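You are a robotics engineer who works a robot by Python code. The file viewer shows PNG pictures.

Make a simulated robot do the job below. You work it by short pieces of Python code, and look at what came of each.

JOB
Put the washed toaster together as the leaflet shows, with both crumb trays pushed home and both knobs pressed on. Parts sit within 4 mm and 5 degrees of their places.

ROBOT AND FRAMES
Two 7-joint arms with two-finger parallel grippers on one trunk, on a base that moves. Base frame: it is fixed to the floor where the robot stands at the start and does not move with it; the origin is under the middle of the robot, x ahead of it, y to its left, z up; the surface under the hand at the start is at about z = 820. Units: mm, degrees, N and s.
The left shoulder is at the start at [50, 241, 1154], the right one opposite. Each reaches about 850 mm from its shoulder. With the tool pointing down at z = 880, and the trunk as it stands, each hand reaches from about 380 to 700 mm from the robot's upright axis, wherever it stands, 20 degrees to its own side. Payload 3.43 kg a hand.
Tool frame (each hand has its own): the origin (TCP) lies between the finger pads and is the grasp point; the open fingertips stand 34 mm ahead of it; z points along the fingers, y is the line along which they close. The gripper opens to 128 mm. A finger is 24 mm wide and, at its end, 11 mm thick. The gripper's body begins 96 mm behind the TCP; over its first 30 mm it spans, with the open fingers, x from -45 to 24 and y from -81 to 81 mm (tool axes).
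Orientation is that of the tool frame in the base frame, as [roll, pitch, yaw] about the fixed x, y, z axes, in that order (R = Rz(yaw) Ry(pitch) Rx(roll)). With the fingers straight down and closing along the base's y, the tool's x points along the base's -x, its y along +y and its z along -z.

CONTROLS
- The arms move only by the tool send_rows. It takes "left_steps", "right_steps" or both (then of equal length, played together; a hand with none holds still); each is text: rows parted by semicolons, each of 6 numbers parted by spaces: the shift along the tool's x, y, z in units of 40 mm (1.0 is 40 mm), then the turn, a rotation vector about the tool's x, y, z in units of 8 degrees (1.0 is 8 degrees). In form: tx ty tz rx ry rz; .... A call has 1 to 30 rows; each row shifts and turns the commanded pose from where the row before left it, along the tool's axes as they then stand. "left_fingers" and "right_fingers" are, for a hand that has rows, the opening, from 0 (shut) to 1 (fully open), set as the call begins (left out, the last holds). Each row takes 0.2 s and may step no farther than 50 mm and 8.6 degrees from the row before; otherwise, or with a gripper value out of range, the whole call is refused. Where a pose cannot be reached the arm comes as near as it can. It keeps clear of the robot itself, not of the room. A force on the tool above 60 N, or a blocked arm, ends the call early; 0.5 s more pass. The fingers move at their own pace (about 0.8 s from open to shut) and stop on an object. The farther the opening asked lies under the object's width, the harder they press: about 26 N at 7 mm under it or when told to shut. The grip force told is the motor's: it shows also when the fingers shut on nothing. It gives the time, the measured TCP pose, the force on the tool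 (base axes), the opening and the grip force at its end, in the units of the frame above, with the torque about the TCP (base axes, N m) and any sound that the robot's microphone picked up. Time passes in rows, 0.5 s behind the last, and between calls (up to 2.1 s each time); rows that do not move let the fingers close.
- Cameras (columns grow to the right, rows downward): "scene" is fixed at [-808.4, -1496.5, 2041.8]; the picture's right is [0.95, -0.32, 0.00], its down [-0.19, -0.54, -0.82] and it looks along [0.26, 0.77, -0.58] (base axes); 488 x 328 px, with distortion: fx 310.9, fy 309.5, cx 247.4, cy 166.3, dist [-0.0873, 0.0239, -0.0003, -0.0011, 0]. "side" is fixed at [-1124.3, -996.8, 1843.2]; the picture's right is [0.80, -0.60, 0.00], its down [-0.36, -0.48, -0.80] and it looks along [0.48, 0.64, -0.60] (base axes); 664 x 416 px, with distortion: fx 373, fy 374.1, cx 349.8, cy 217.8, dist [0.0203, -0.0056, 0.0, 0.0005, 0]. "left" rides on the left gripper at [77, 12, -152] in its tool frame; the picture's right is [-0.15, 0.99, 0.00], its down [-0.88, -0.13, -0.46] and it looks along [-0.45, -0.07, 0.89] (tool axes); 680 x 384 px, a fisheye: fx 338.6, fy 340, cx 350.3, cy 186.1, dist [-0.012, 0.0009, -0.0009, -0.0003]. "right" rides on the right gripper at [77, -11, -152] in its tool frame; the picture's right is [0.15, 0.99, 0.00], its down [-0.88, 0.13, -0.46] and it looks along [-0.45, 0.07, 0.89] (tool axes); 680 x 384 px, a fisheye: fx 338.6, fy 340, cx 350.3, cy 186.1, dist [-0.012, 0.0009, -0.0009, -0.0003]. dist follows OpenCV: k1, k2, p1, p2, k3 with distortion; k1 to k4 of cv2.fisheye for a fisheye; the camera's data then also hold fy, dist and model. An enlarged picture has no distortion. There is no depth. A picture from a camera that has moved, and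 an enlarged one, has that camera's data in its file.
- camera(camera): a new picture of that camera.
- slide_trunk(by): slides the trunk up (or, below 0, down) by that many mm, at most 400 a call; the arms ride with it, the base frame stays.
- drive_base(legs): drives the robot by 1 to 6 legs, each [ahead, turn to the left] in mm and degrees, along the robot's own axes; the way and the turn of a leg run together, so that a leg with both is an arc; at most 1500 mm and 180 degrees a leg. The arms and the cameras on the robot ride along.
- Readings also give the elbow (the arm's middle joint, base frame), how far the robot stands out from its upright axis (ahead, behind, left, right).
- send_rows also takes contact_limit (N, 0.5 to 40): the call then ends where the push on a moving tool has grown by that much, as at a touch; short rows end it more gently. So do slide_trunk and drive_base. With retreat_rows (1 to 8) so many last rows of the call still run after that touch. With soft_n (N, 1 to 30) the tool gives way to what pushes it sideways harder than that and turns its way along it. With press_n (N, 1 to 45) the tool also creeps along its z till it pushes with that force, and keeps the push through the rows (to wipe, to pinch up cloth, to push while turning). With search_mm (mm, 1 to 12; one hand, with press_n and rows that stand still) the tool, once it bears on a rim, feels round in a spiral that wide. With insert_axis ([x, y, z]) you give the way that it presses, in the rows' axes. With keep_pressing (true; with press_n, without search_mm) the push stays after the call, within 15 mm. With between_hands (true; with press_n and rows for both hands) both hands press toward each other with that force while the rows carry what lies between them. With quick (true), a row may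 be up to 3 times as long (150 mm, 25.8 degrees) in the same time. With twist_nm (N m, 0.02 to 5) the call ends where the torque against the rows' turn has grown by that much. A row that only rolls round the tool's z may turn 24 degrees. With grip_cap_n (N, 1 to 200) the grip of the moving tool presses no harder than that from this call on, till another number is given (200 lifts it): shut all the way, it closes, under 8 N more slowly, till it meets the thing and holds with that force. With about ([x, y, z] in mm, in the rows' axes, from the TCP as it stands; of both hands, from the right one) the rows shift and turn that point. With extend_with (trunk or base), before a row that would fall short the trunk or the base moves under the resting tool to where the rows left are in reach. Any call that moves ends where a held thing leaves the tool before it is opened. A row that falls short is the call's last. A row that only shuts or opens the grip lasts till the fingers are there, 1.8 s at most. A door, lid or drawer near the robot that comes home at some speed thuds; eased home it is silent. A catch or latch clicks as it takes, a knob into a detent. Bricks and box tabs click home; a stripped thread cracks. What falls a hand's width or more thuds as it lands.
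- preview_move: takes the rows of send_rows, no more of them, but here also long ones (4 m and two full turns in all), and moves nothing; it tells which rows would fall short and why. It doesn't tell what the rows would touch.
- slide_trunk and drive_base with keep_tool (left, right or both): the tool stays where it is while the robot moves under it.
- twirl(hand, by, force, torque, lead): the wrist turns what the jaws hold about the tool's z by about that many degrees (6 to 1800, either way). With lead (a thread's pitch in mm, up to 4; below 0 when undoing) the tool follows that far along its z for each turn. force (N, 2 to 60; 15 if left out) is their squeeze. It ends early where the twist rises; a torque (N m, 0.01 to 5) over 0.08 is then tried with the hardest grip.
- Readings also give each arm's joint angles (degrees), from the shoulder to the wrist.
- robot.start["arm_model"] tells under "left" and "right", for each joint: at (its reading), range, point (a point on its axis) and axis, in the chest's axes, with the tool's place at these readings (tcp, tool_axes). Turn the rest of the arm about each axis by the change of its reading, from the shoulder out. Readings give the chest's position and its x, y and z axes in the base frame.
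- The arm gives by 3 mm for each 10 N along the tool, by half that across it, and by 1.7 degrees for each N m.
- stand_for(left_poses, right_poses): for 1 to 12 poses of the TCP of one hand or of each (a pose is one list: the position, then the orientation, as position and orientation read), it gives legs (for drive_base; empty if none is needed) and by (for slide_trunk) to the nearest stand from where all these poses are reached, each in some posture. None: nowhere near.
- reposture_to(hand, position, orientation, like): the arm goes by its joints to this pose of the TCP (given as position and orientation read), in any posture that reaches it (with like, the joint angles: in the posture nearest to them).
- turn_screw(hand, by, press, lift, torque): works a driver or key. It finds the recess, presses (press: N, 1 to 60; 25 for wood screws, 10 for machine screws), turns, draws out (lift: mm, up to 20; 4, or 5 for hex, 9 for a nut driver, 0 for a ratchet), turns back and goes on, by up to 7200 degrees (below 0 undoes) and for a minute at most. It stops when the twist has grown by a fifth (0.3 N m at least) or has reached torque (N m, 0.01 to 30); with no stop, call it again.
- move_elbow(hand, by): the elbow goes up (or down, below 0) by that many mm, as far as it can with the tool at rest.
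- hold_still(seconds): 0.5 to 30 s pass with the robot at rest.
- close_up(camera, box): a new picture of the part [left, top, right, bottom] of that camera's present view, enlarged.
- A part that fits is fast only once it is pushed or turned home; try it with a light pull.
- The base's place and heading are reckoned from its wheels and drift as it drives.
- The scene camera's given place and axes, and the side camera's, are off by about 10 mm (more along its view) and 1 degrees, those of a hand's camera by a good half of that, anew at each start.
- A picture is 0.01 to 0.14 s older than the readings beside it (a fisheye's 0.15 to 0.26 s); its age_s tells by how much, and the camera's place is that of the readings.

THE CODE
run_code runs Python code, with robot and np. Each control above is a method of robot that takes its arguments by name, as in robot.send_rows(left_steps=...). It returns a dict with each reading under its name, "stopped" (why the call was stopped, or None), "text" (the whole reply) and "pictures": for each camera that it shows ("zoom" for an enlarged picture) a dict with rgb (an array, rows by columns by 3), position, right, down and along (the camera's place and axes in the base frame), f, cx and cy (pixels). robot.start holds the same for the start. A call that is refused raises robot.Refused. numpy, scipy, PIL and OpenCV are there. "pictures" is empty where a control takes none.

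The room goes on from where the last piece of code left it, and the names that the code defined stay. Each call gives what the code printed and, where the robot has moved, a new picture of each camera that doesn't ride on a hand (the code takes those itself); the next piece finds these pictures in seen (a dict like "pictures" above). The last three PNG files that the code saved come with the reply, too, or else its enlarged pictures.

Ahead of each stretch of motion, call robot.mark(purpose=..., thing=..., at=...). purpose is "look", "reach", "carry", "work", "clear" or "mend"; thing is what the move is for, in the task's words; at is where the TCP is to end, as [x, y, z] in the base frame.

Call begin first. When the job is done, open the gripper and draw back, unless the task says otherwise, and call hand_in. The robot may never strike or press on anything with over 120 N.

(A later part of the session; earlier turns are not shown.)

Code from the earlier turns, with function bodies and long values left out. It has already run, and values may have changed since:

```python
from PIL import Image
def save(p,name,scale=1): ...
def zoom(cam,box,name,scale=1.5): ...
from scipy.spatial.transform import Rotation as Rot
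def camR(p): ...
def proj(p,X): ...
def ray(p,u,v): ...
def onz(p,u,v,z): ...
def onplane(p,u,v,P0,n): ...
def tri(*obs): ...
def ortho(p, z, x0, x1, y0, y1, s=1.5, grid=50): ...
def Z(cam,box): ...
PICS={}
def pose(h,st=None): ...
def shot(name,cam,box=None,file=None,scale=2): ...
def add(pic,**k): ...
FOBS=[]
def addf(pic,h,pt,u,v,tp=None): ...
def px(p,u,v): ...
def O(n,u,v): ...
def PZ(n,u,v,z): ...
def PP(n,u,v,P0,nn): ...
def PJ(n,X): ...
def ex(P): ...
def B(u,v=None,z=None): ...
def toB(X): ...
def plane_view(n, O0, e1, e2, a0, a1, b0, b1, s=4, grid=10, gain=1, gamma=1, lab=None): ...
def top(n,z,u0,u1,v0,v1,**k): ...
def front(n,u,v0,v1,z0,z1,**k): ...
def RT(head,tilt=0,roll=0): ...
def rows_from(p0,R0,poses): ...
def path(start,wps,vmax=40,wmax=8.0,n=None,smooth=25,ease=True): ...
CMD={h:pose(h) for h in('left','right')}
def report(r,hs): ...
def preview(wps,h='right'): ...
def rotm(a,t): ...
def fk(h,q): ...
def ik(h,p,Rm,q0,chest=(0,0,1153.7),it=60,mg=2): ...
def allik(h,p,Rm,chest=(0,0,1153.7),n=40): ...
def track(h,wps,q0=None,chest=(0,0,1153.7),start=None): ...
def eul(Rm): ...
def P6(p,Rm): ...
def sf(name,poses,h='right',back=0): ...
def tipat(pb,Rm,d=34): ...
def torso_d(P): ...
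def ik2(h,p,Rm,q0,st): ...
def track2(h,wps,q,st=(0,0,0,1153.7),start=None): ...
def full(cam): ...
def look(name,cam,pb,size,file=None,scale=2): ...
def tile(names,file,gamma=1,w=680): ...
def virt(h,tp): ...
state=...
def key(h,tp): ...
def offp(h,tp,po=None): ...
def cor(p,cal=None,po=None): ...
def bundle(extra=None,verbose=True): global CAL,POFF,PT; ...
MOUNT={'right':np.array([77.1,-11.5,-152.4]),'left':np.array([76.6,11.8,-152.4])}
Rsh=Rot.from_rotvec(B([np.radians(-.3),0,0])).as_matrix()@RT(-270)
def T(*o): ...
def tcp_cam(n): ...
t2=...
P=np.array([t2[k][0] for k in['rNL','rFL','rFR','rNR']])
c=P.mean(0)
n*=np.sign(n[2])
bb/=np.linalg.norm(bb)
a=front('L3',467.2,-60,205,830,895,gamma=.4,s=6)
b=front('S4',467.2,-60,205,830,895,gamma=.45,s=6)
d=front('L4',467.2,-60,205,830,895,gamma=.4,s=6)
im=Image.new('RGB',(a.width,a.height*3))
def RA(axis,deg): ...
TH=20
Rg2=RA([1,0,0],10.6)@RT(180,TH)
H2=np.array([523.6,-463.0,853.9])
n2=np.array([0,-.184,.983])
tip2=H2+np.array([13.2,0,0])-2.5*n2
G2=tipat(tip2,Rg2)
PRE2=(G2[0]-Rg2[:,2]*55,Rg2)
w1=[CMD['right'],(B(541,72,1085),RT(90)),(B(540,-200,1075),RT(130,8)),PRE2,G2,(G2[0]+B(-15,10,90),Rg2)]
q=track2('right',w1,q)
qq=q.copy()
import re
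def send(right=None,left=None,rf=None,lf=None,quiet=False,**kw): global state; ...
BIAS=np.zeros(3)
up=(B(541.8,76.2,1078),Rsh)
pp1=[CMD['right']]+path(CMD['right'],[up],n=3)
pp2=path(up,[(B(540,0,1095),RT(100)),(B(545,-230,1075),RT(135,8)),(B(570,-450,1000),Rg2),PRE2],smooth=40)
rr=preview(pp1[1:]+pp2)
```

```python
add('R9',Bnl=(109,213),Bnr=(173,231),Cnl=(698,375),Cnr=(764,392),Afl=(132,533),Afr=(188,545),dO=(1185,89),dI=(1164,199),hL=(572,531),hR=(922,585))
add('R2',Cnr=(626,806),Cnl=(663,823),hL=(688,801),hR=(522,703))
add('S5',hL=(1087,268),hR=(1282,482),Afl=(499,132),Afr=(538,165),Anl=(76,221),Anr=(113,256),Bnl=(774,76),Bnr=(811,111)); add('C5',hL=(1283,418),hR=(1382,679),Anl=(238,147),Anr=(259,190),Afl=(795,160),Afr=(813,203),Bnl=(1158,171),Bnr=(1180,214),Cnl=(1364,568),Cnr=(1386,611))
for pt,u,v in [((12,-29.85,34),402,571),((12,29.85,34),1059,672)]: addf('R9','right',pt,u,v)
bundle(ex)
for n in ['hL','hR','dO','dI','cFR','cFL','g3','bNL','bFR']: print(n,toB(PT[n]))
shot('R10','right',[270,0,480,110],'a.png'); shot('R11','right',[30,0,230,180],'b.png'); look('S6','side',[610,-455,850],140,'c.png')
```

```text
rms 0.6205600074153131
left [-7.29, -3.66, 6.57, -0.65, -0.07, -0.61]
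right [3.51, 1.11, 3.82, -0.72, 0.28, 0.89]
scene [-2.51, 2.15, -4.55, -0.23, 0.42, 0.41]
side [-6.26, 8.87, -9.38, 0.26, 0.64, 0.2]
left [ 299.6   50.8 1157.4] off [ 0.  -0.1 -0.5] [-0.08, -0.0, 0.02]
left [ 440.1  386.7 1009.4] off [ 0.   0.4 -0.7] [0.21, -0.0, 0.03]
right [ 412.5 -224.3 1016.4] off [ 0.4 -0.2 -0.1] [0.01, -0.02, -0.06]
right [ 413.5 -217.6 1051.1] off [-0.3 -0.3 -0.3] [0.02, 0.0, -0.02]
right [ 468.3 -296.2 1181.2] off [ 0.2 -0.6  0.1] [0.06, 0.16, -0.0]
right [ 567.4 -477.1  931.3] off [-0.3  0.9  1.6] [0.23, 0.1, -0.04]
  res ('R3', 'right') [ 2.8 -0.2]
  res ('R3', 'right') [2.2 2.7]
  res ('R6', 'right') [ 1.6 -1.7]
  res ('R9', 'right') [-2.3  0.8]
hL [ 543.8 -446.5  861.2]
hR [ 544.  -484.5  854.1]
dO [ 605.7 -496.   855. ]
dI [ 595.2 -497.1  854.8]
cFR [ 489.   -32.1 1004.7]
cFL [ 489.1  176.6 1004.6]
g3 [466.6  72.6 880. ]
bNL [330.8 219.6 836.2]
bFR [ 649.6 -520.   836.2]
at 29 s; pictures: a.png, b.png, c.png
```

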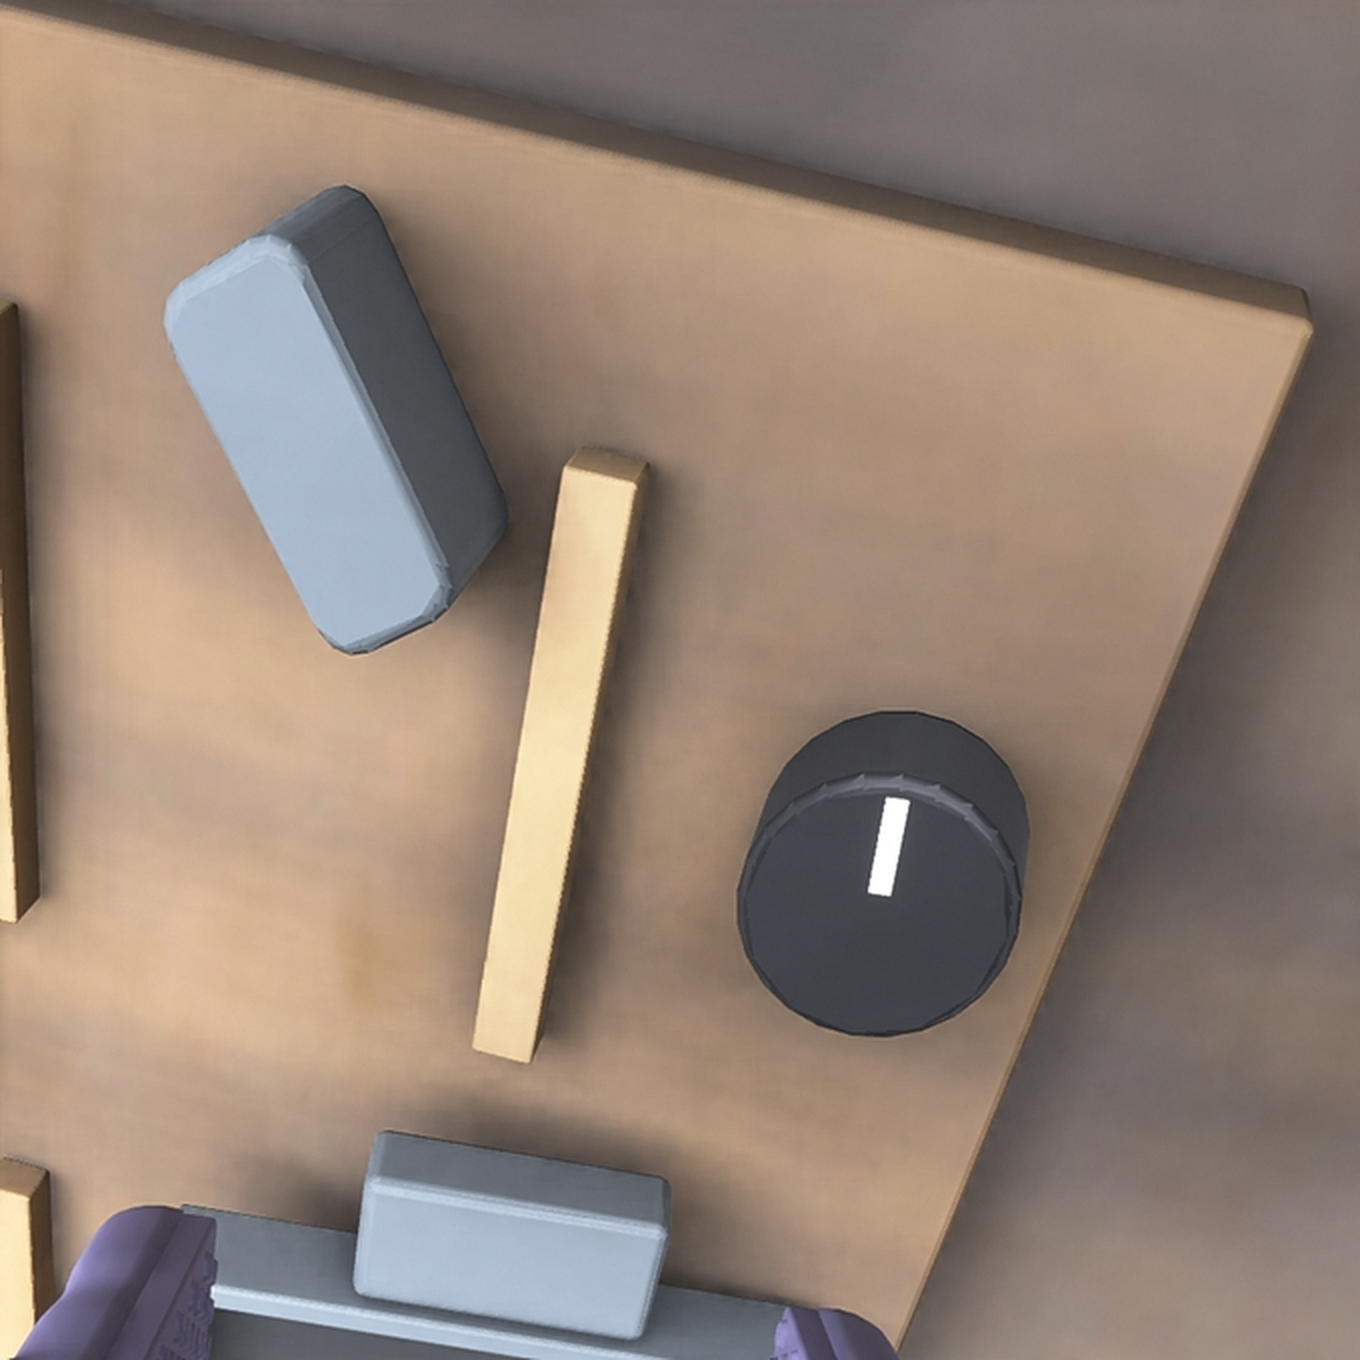

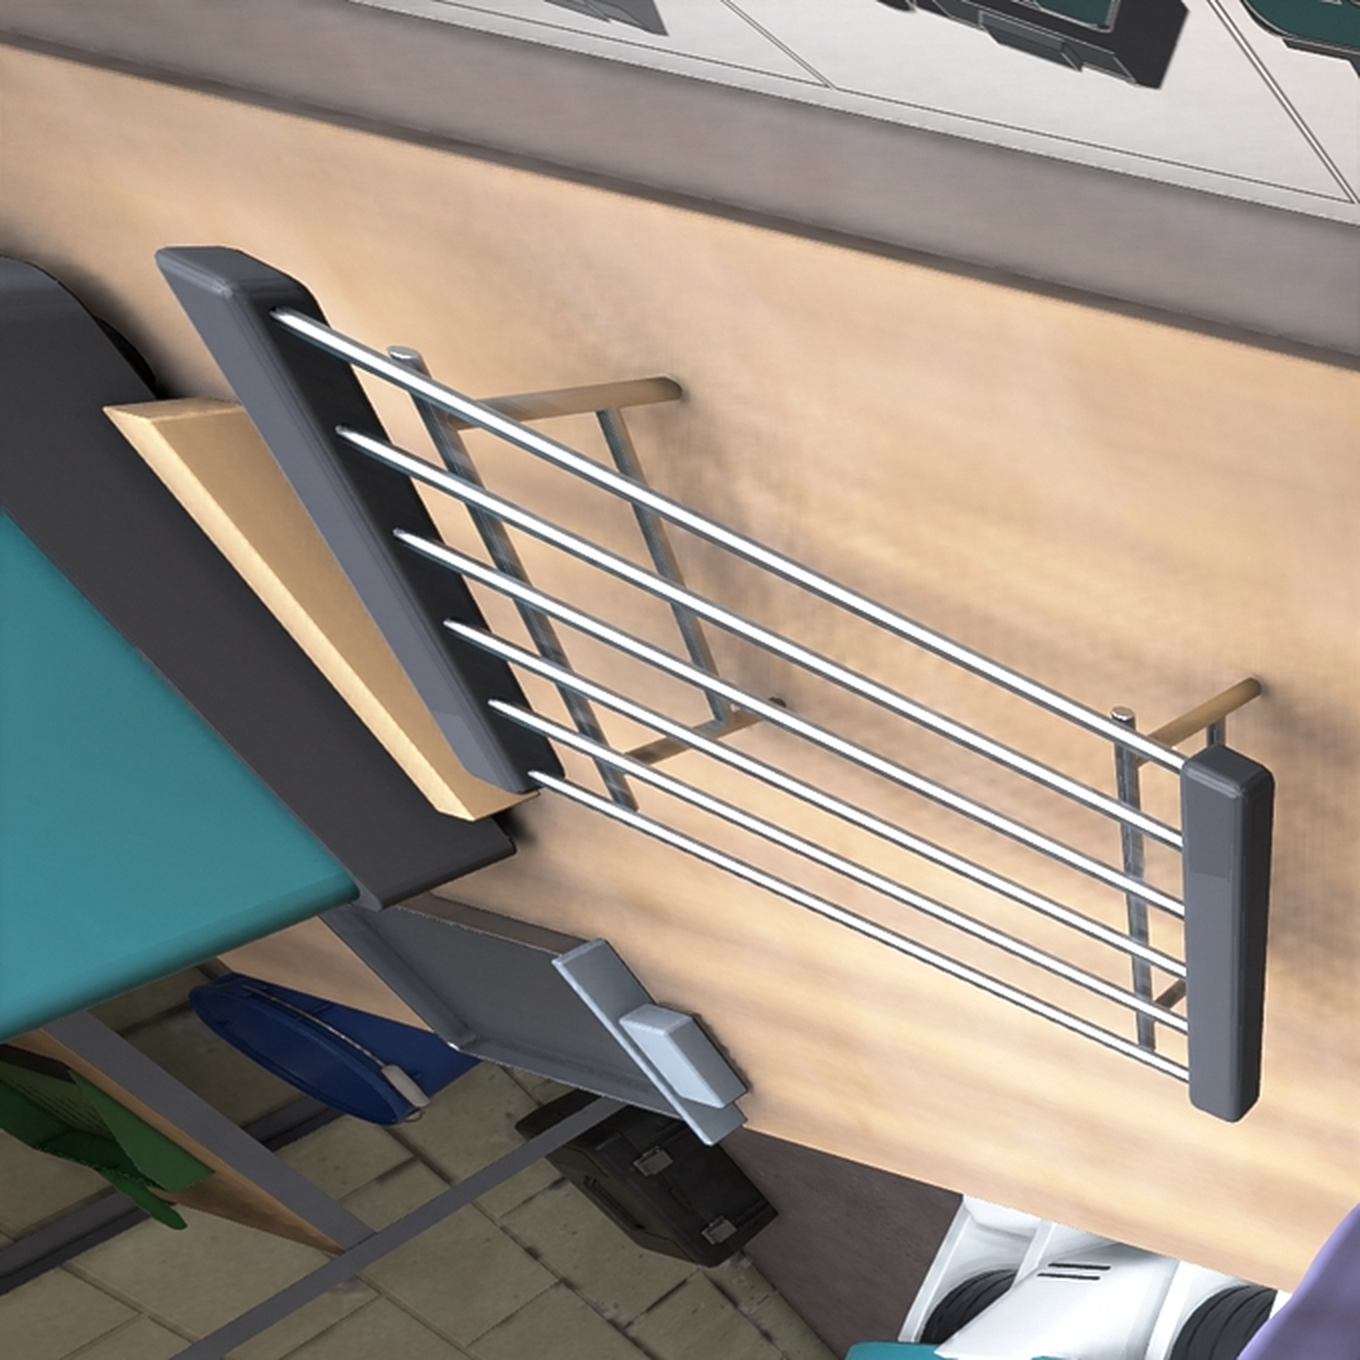

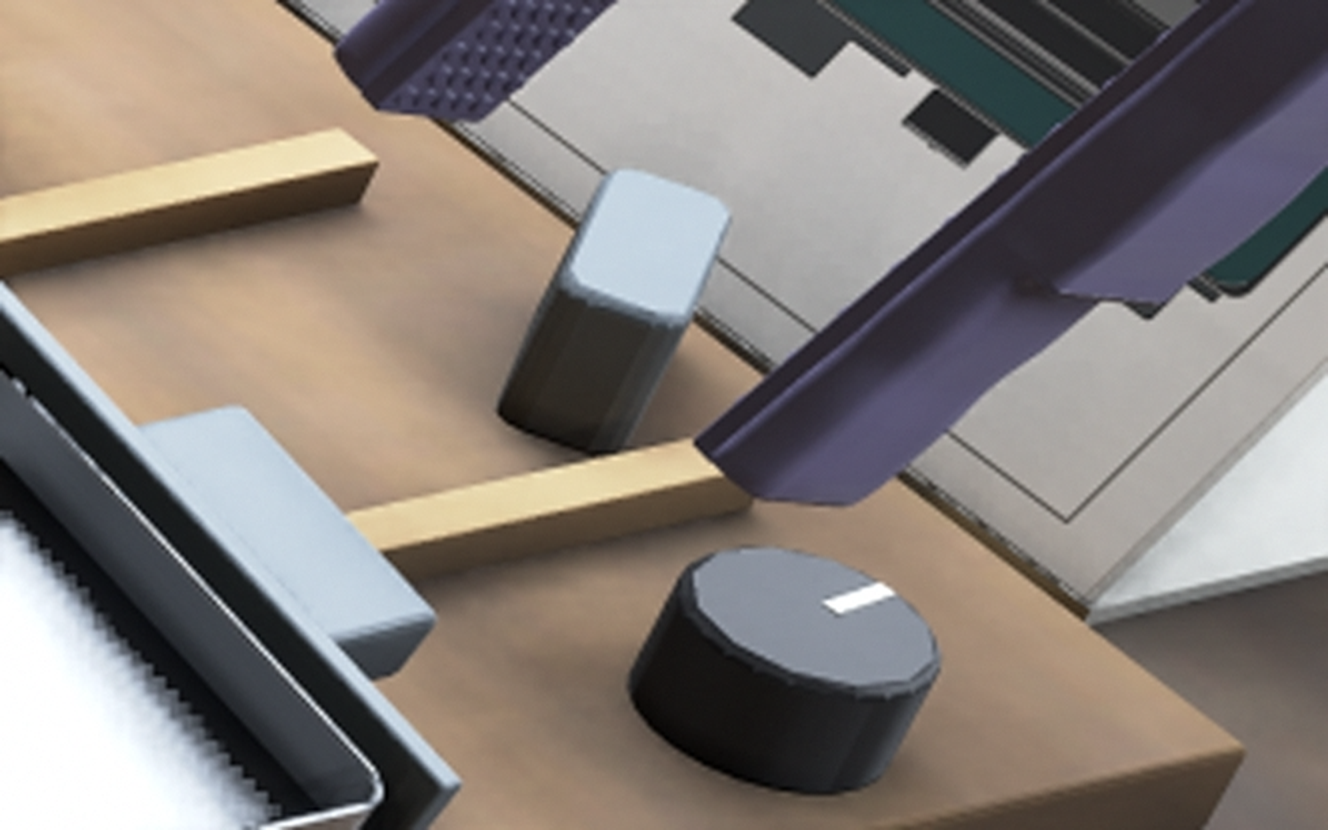

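```python
AX={}
for h in('left','right'):
    U={key(h,p['tool']):p for p in PICS.values() if p['cam']==h}
    AX[h]=Rot.from_matrix([camR(p)@p['tool'][1] for p in U.values()]).mean().as_matrix()
    print(h,len(U),np.mean([(p['position']-p['tool'][0])@p['tool'][1] for p in U.values()],0))
def tool_of(p):
    Rm=Rot.from_matrix(camR(p).T@AX[p['cam']]).as_matrix(); return p['position']-Rm@MOUNT[p['cam']],Rm
for p in PICS.values():
    if 'tool' in p: p['tool']=tool_of(p)
FOBS=[(pic,h,pt,PICS[pic]['tool'] if PICS[pic]['cam']==h else PICS['L1' if h=='left' else 'R1']['tool'],u,v) for pic,h,pt,tp,u,v in FOBS]
def shot(name,cam,box=None,file=None,scale=2):
    r=robot.close_up(camera=cam,box=[int(round(b)) for b in box]) if box is not None else robot.camera(camera=cam)
    p=dict(r['pictures']['zoom' if box is not None else cam]); p['cam']=cam; p['scale']=scale
    if cam in('left','right'): p['tool']=tool_of(p)
    PICS[name]=p
    if file: save(p,file,scale)
    return p
POFF={}
add('R10',bFR=(1311,331),Cfl=(564,466),Cfr=(636,485),Cnl=(472,1048),Cnr=(532,1063),dO=(898,799),dI=(880,895))
add('S6',bFR=(1244,746),Bfl=(340,127),Bfr=(379,161),dO=(886,587),dI=(832,608),hL=(244,406),hR=(438,617))
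add('R11',t1a=(708,1145),t1b=(553,960))
bundle(ex)
for n in ['hL','hR','dO','dI','cFR','cFL','g3','bNL','bFR','t1a','t1b']: print(n,toB(PT[n]))
print('tcp',toB(PICS['R9']['tool'][0]),toB(offp('right',PICS['R9']['tool'])[0]),'cmd',toB(CMD['right'][0]))
```

```text
left 4 [  76.3   11.6 -153.1]
right 6 [  77.2  -11.5 -152.3]
rms 0.5484313644566997
left [-6.64, -3.33, 7.76, -0.68, 0.01, -0.65]
right [3.12, 1.38, 3.61, -0.78, 0.19, 0.78]
scene [-0.15, 2.03, -5.28, -0.26, 0.49, 0.31]
side [-7.02, 10.72, -8.28, 0.2, 0.6, 0.18]
left [ 300.4   51.4 1156.1] off [-0.  -0.1  0.1] [-0.06, -0.0, -0.03]
left [ 440.3  386.5 1009.9] off [-0.   0.5 -0.8] [0.17, 0.02, 0.02]
right [ 412.2 -225.4 1015.4] off [ 0.5 -0.1 -0.4] [0.02, -0.02, -0.07]
right [ 414.2 -217.5 1051.5] off [-0.3 -0.2 -0.5] [0.03, 0.0, -0.03]
right [ 468.6 -297.4 1181.8] off [ 0.2 -0.7 -0.2] [-0.03, 0.07, -0.04]
right [ 568.6 -478.2  931.4] off [-0.3  0.7  1.8] [0.08, 0.05, 0.07]
  res ('R3', 'right') [-0.   2.5]
hL [ 543.6 -446.9  860.9]
hR [ 543.7 -484.8  853.9]
dO [ 605.4 -496.4  854.4]
dI [ 594.9 -497.6  854.3]
cFR [ 489.4  -32.  1004.4]
cFL [ 489.8  176.6 1004.2]
g3 [467.   72.7 879.8]
bNL [331.5 219.7 836. ]
bFR [ 649.3 -520.5  835.8]
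t1a [338.2 -46.2 852.4]
t1b [430.1 -46.2 852. ]
tcp [ 568.6 -478.2  931.4] [ 568.3 -477.5  933.2] cmd [ 567.2 -477.9  933.6]
at 29 s; pictures: none, as the robot has not moved
```

```python
H2=np.array([523.7,-464.75,851.5]); tip2=H2+np.array([13.4,0,0])-1.6*n2; G2=tipat(tip2,Rg2)
r=send(right=path(CMD['right'],[G2],n=5),rf=50)
print(toB(shot('R12','right',[270,60,440,260],'a.png')['tool'][0]),toB(G2[0]))
if not r['stopped'] and np.linalg.norm(r['right_contact_force'])<4:
    r=send(right=[CMD['right']],rf=0)
    shot('R13','right',[270,60,440,260],'b.png'); look('S7','side',[520,-465,860],140,'c.png')
```

```text
t 30.7 stopped: None
right B [ 550.  -470.5  881.6] err [ 1.3 -0.2  0.3] [-0.2  0.1  0.2] F [ 0.2 -0.2  0.1] T [-0.02, 0.03, -0.04] gap 49.6 0.1 q [99.7, 69.1, -125.3, 40.5, -62.0, 98.0, -14.4]
right joints allow a turn about the tool's z of [190.0, -160.0]
chest [-1.3, -1.0, 1153.8]
[ 550.9 -471.6  881.2] [ 548.7 -470.3  881.3]
t 31.6 stopped: None
right B [ 550.  -470.5  881.7] err [ 1.3 -0.2  0.4] [-0.2  0.1  0.1] F [-0.3 -0.1  0.1] T [0.01, -0.01, -0.04] gap 39.0 26.5 q [99.7, 69.1, -125.3, 40.5, -61.9, 98.0, -14.4]
left_mean force [0.33, 0.16, 0.02]
right_mean force [-0.04, -0.16, 0.09]
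right joints allow a turn about the tool's z of [190.0, -160.0]
chest [-1.3, -1.0, 1153.8]
at 32 s; pictures: scene, side, a.png, b.png, c.png
```

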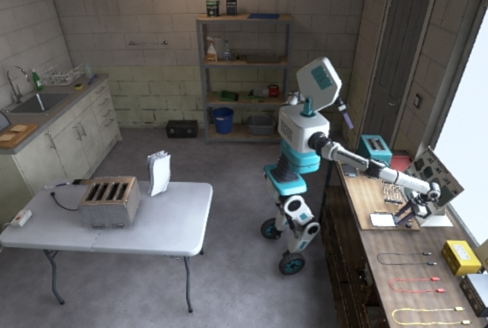

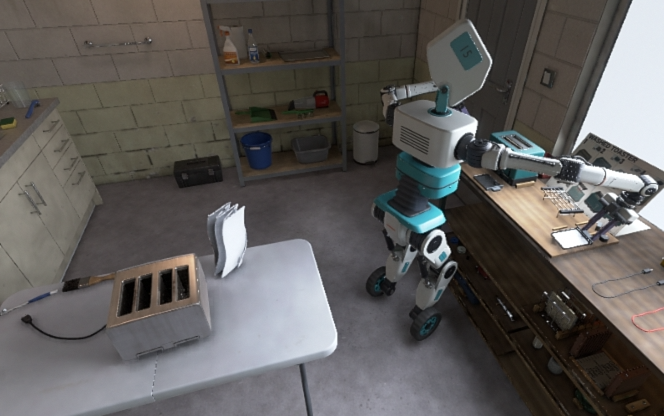

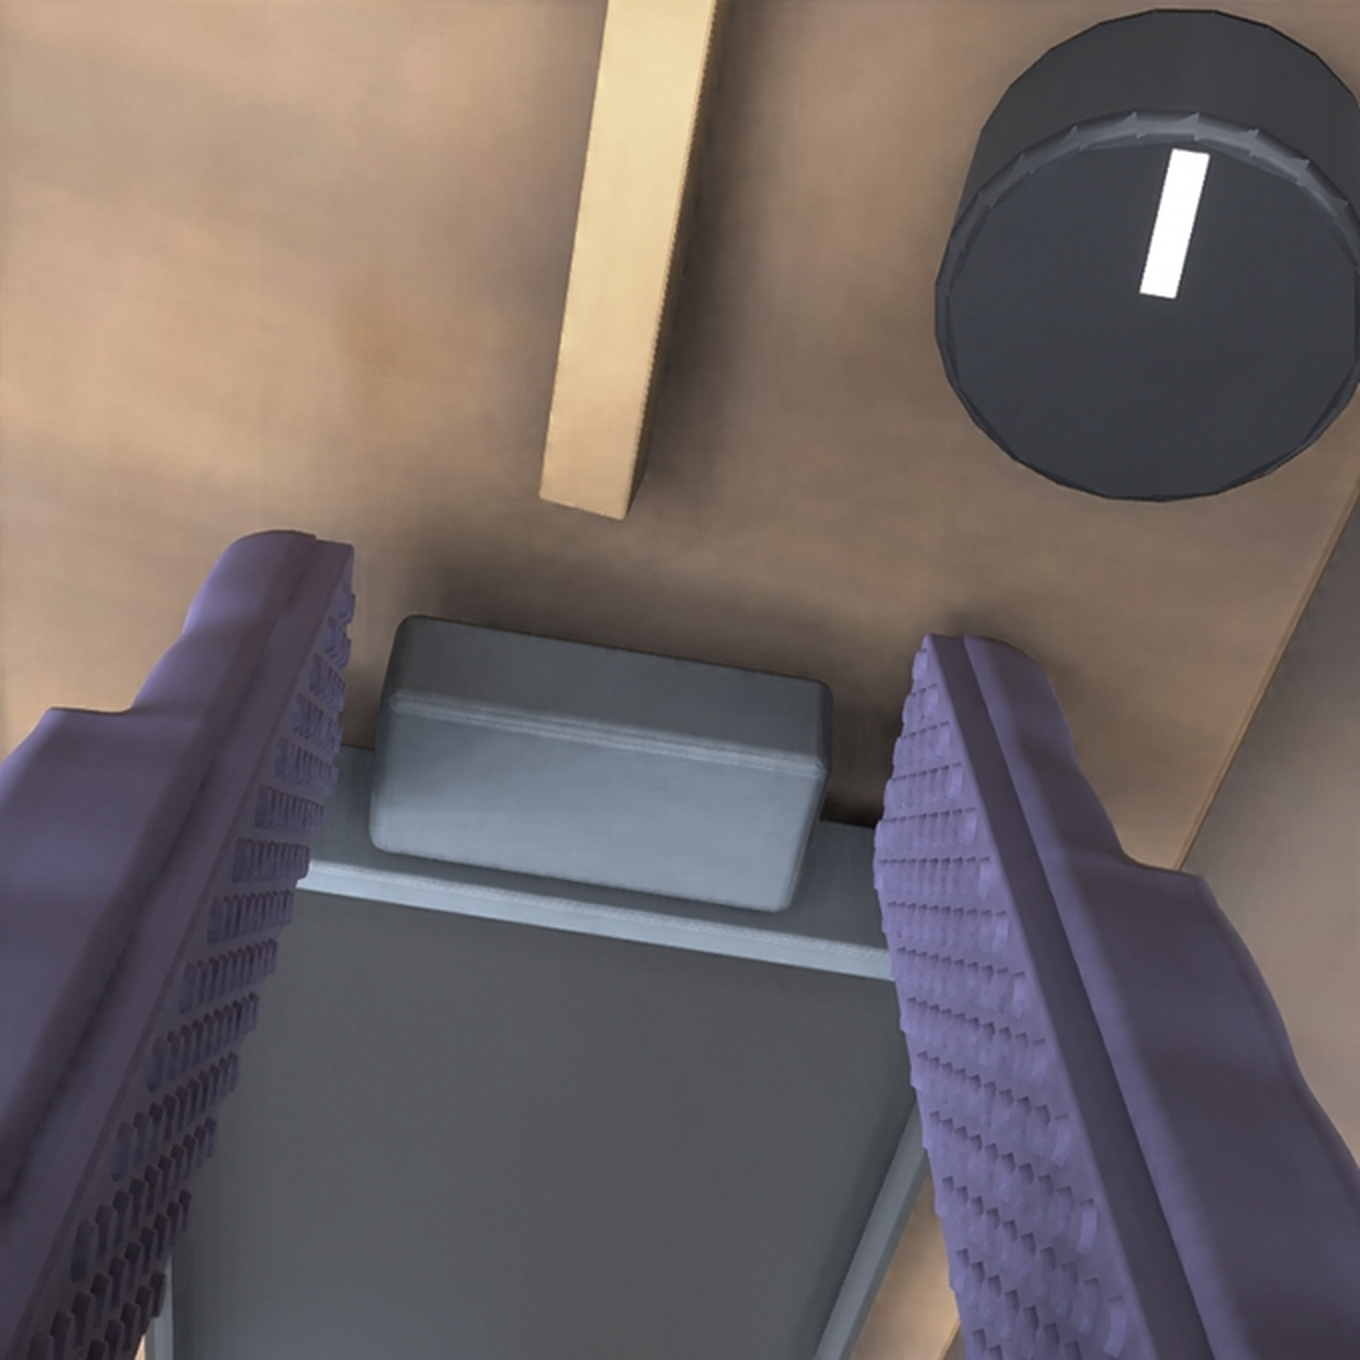

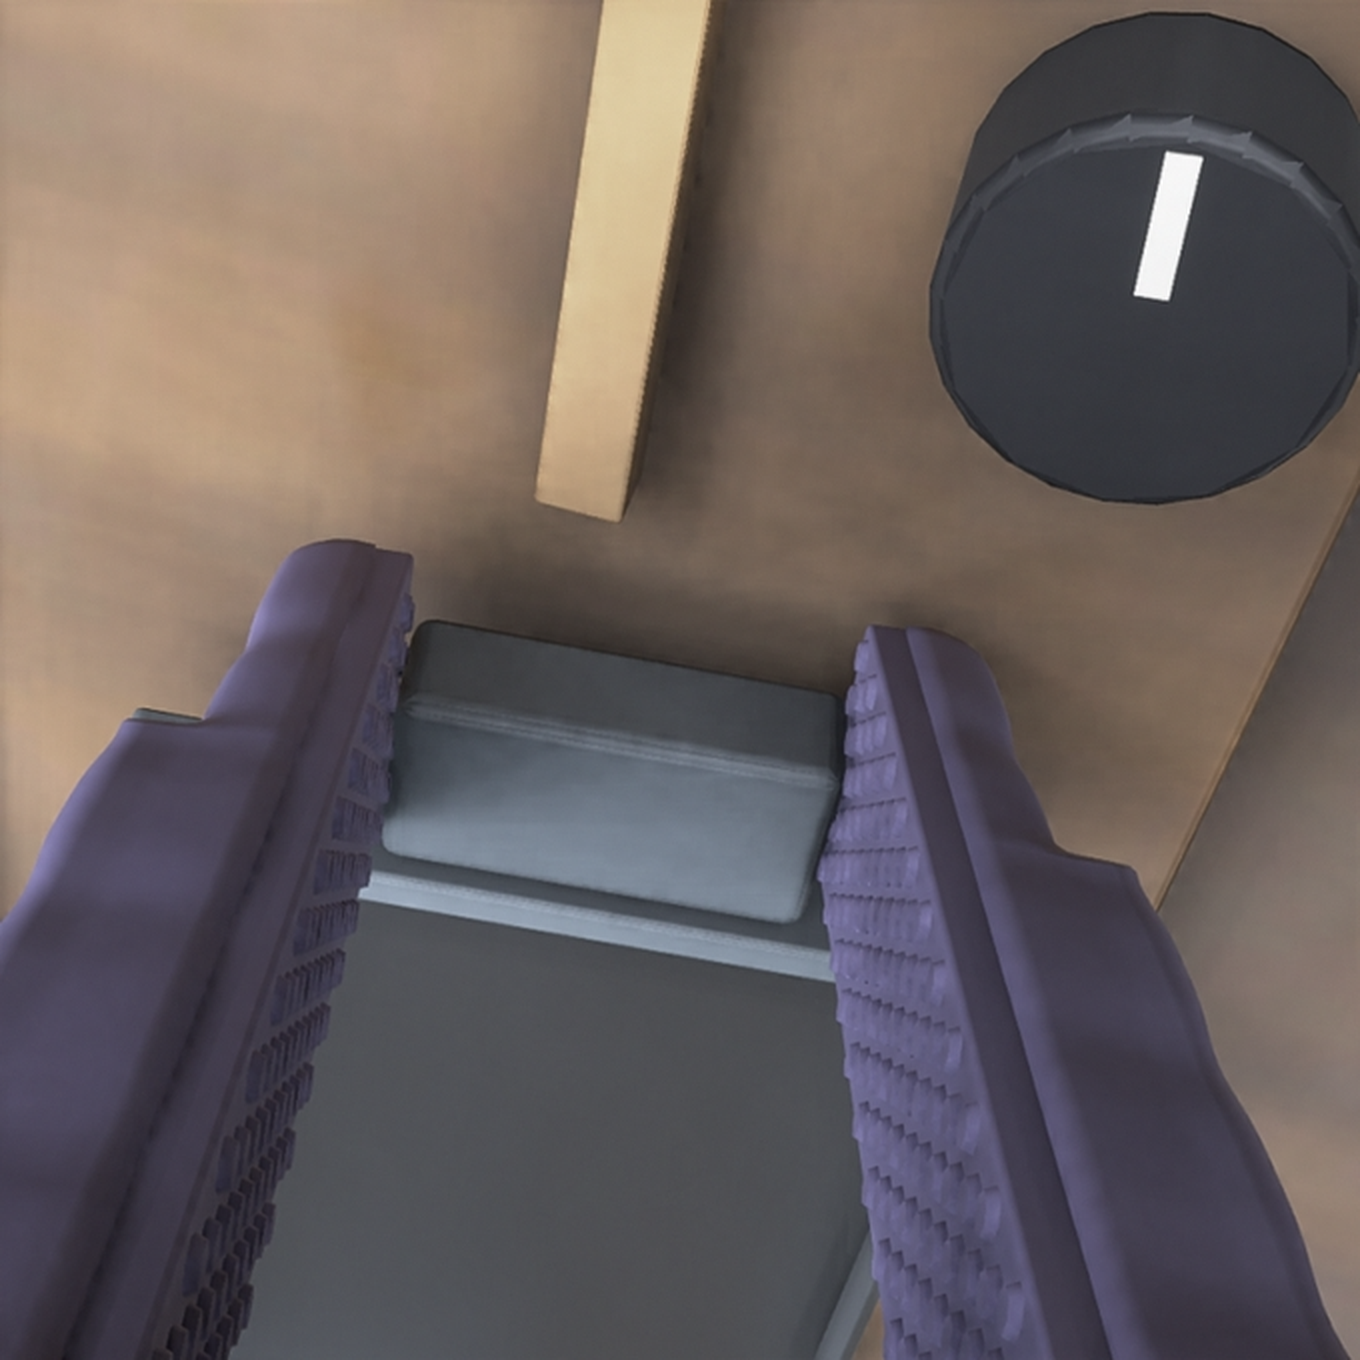

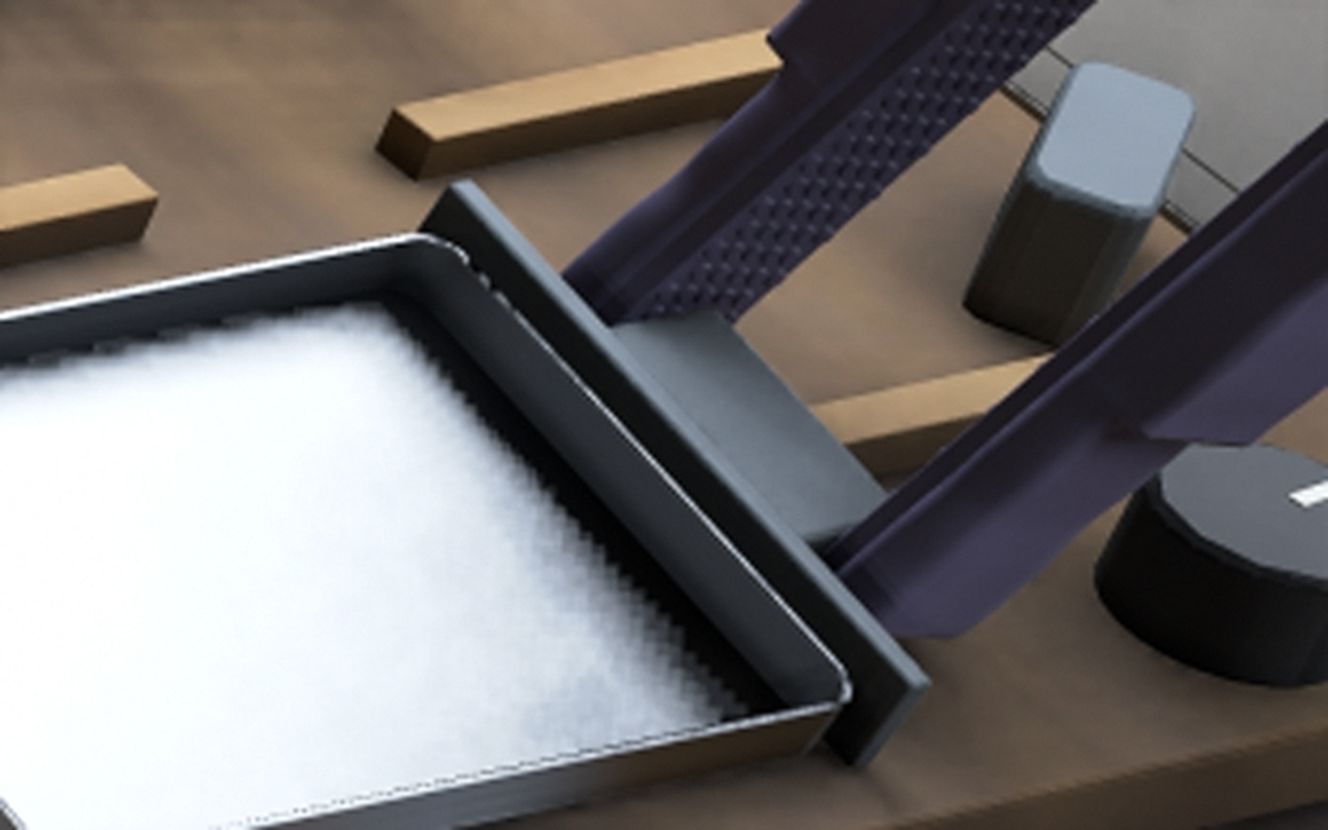

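```python
shot('Tref','right',[270,215,430,330],'a.png')
shot('Sf','side'); print([PZ('Sf',2*u,2*v,z).round() for u,v in[(337,345),(308,241)] for z in (700,760)])
up2=(G2[0]+B(-15,10,85),Rg2)
robot.mark(purpose='carry',thing='crumb tray',at=tipat([452,146.6,858],RT(0,20))[0].tolist())
pp=path(CMD['right'],[(G2[0]+B(0,0,30),Rg2),up2],n=5)
r=send(right=pp,left=[CMD['left']]*5,lf=0)
shot('Tref2','right',[270,215,430,330],'b.png')
```

```text
[array([-722., -353.,  700.]), array([-744., -387.,  760.]), array([-516.,  182.,  700.]), array([-548.,  119.,  760.])]
t 33.0 stopped: None
right B [ 532.8 -461.5  965.9] err [-0.9 -1.2 -0.4] [-0.2  0.1  0. ] F [ 0.2  0.8 -0.9] T [-0.01, -0.04, -0.02] gap 39.0 26.2 q [116.7, 75.7, -122.2, 52.4, -72.6, 109.8, -5.3]
left B [ 441.5  385.8 1008.4] err [ 1.5  0.8 -1.6] [-0.1  0.1 -0.2] F [-0.4  0.5 -0.6] T [0.0, 0.0, 0.0] gap 0.0 20.4 q [82.0, 58.6, -72.0, 96.9, -78.6, 66.3, -172.8]
left joints allow a turn about the tool's z of [0.0, -350.0]
right joints allow a turn about the tool's z of [180.0, -160.0]
chest [-1.3, -1.1, 1153.8]
at 33 s; pictures: scene, side, a.png, b.png
```

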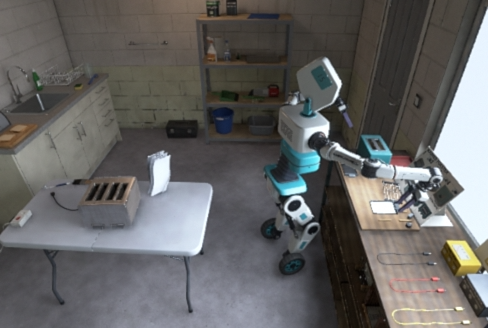

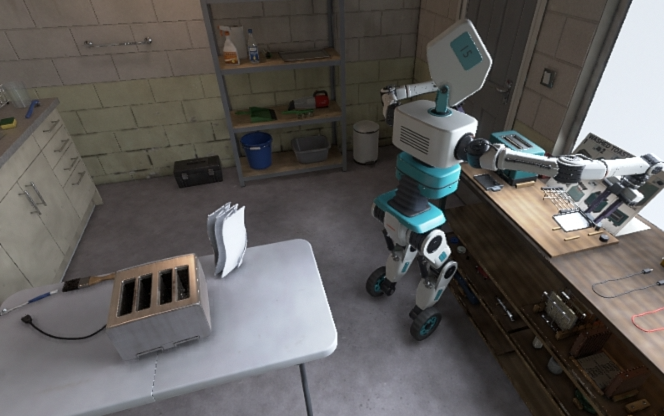

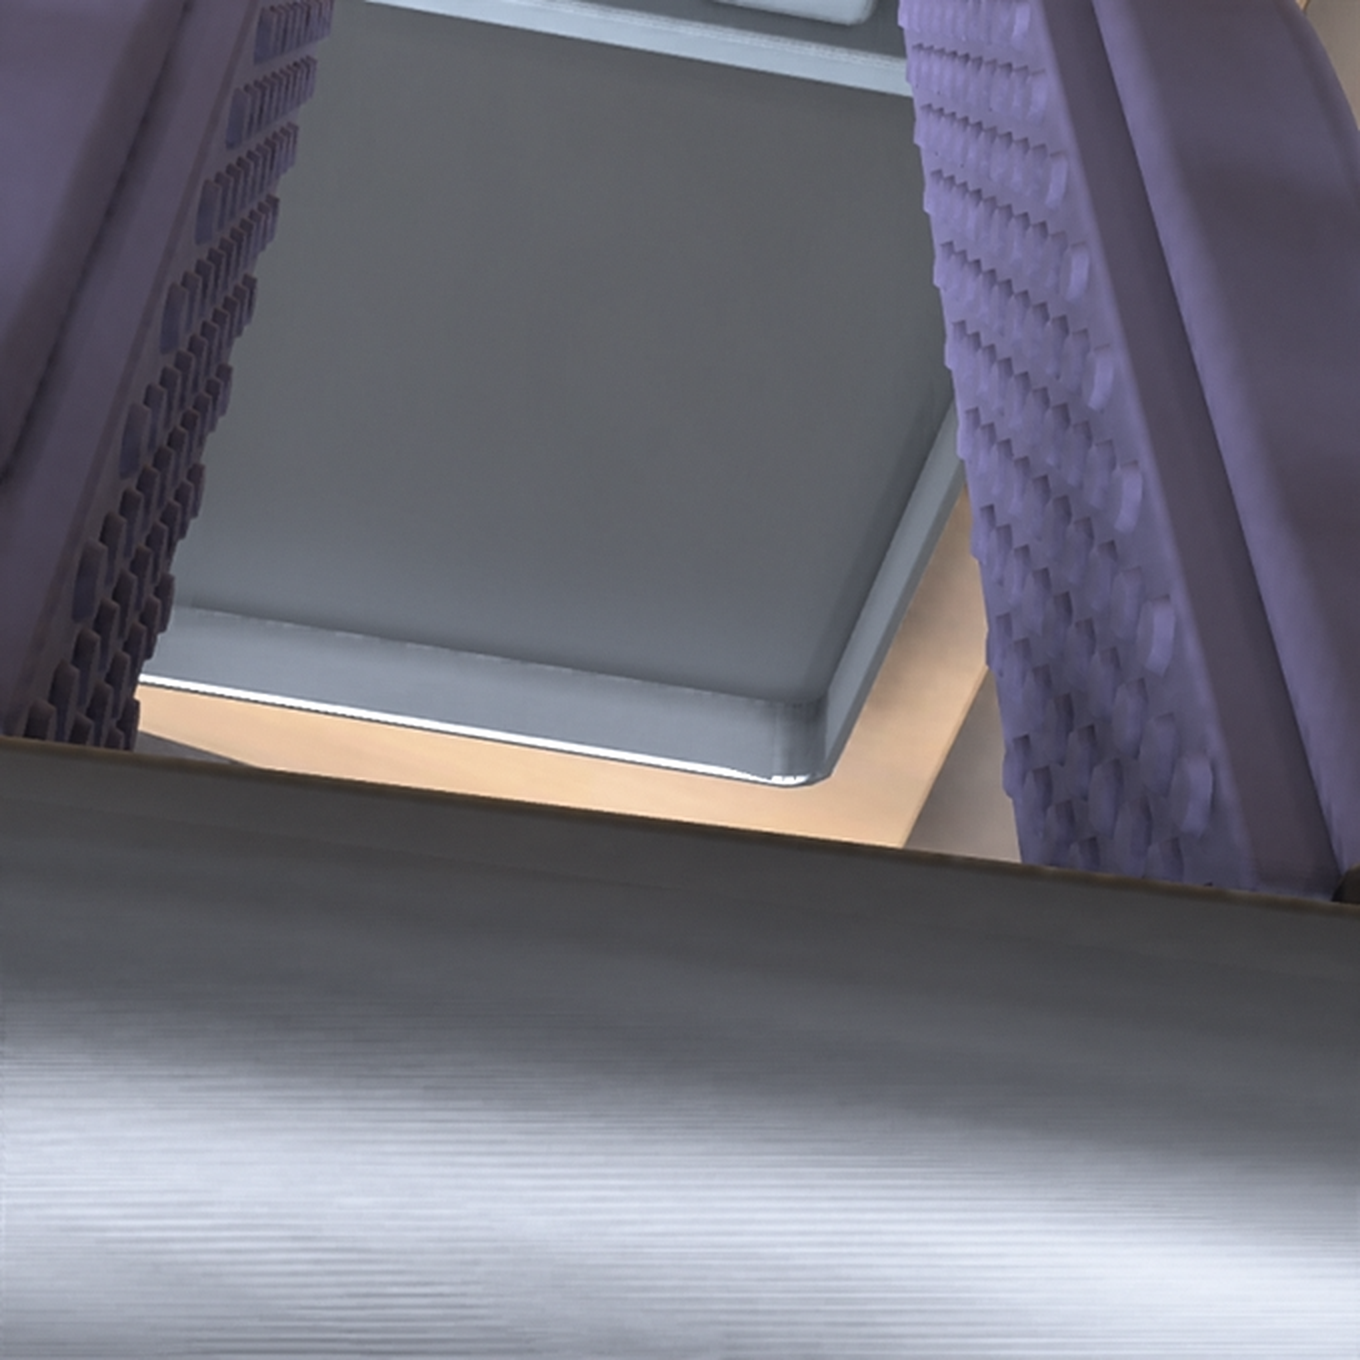

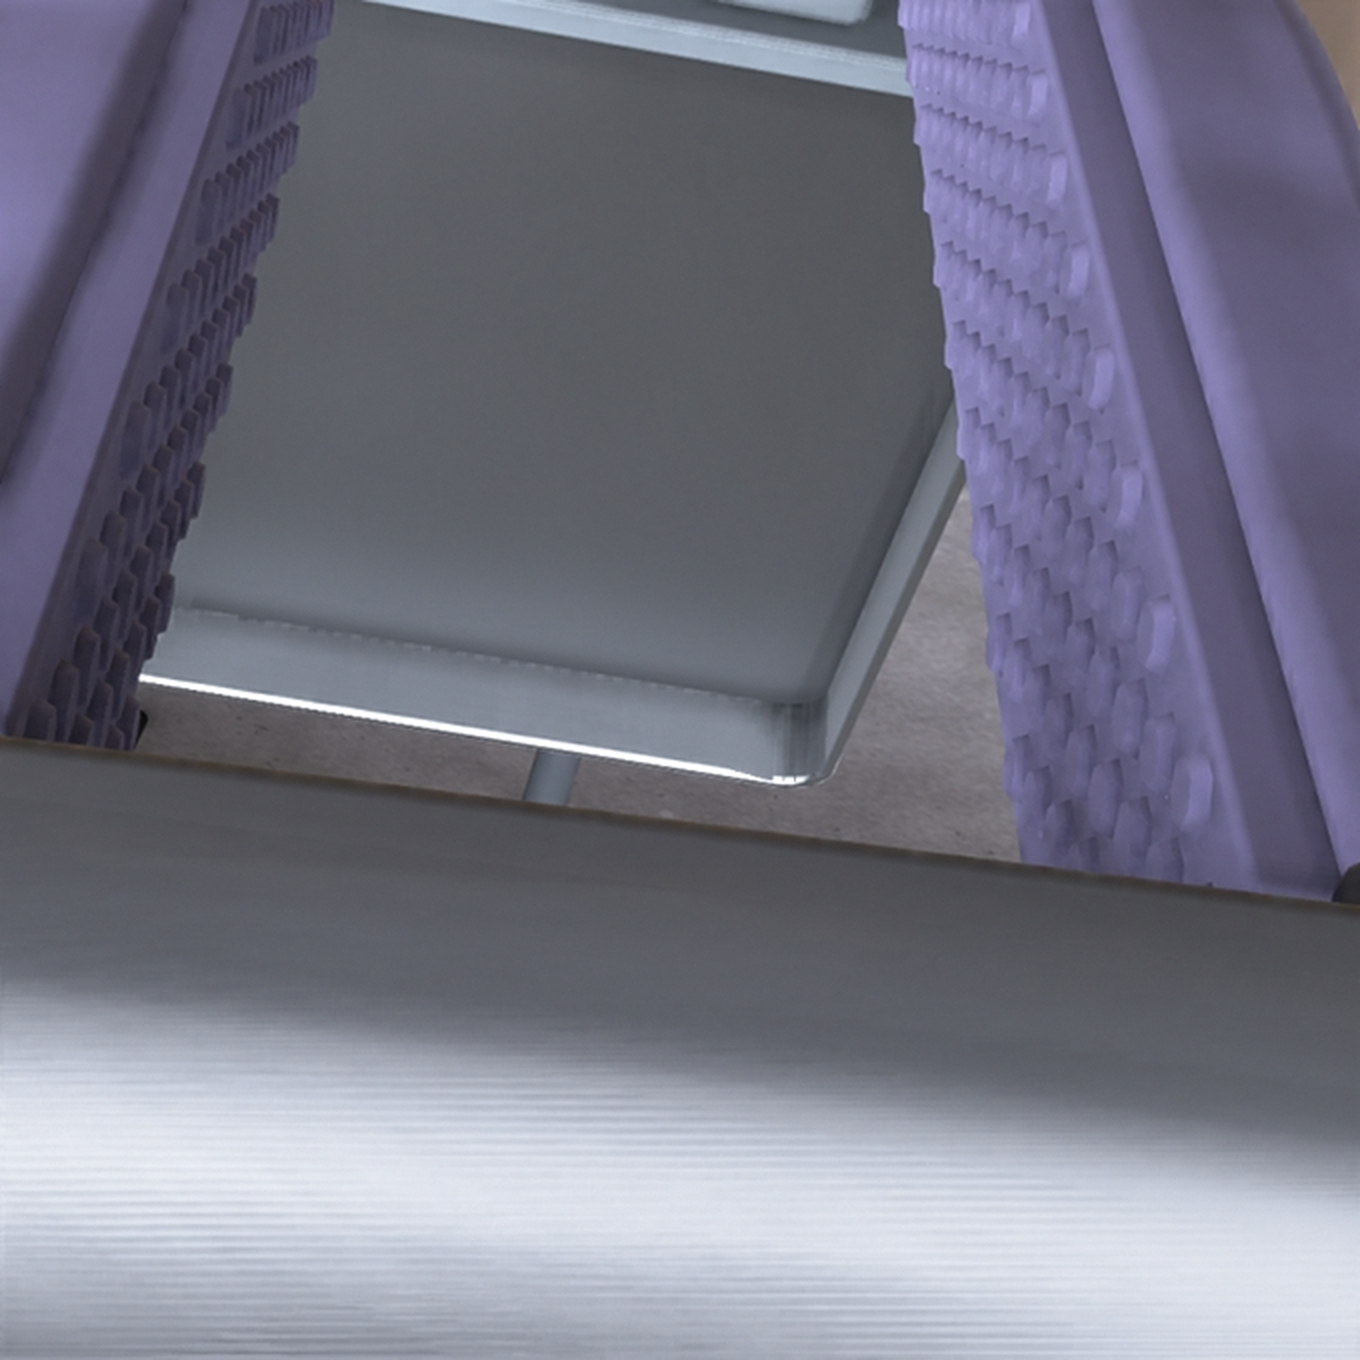

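```python
def basepose(st):
    c=np.array(st['chest position']); A=np.array(st['chest axes']).T; return c,A
def drive(legs,**k):
    global state
    c0,A0=basepose(state); state=robot.drive_base(legs=legs,**k); c1,A1=basepose(state); D=A1@A0.T
    for h in CMD: CMD[h]=(c1+D@(CMD[h][0]-c0),D@CMD[h][1])
    report(state,['right','left']); print(state['robot x, y, heading'],state['chest axes'])
drive([[-130,0]])
shot('Lf3','left',file='a.png'); look('L7','left',[450,70,870],300,'b.png')
for n in ['g1','g2','g3','g4','g5','sLr','bNL','t1a','t1b']: print(n,PJ('L7',PT[n]))
```

```text
t 34.6 stopped: None
right B [ 409.5 -506.3  965.2] err [-0.6 -0.5 -0.3] [-0.2  0.1  0.1] F [-0.5  0.6 -0.3] T [-0.02, -0.04, -0.02] gap 39.0 26.3 q [116.5, 75.6, -122.2, 52.3, -72.5, 109.8, -5.4]
left B [ 317.8  340.3 1008.7] err [ 0.2  0.7 -0.5] [-0.1  0.1 -0.2] F [-0.   0.9 -0.2] T [0.0, -0.01, -0.01] gap 0.0 20.4 q [82.0, 58.6, -72.0, 96.9, -78.7, 66.3, -172.8]
chest [-132.2, -0.2, 1152.9]
[-129.2, 0.7, -0.3] [[1.0, -0.0014, 0.0002], [0.0014, 1.0, 0.0001], [-0.0002, -0.0001, 1.0]]
g1 [931.1 747.8]
g2 [895.8 787. ]
g3 [845.2 804.6]
g4 [810.2 790. ]
g5 [812.1 751.8]
sLr [953.8 752.1]
bNL [1084.1  176.3]
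t1a [198.8 432.5]
t1b [492.6 663.2]
at 35 s; pictures: scene, side, a.png, b.png
```

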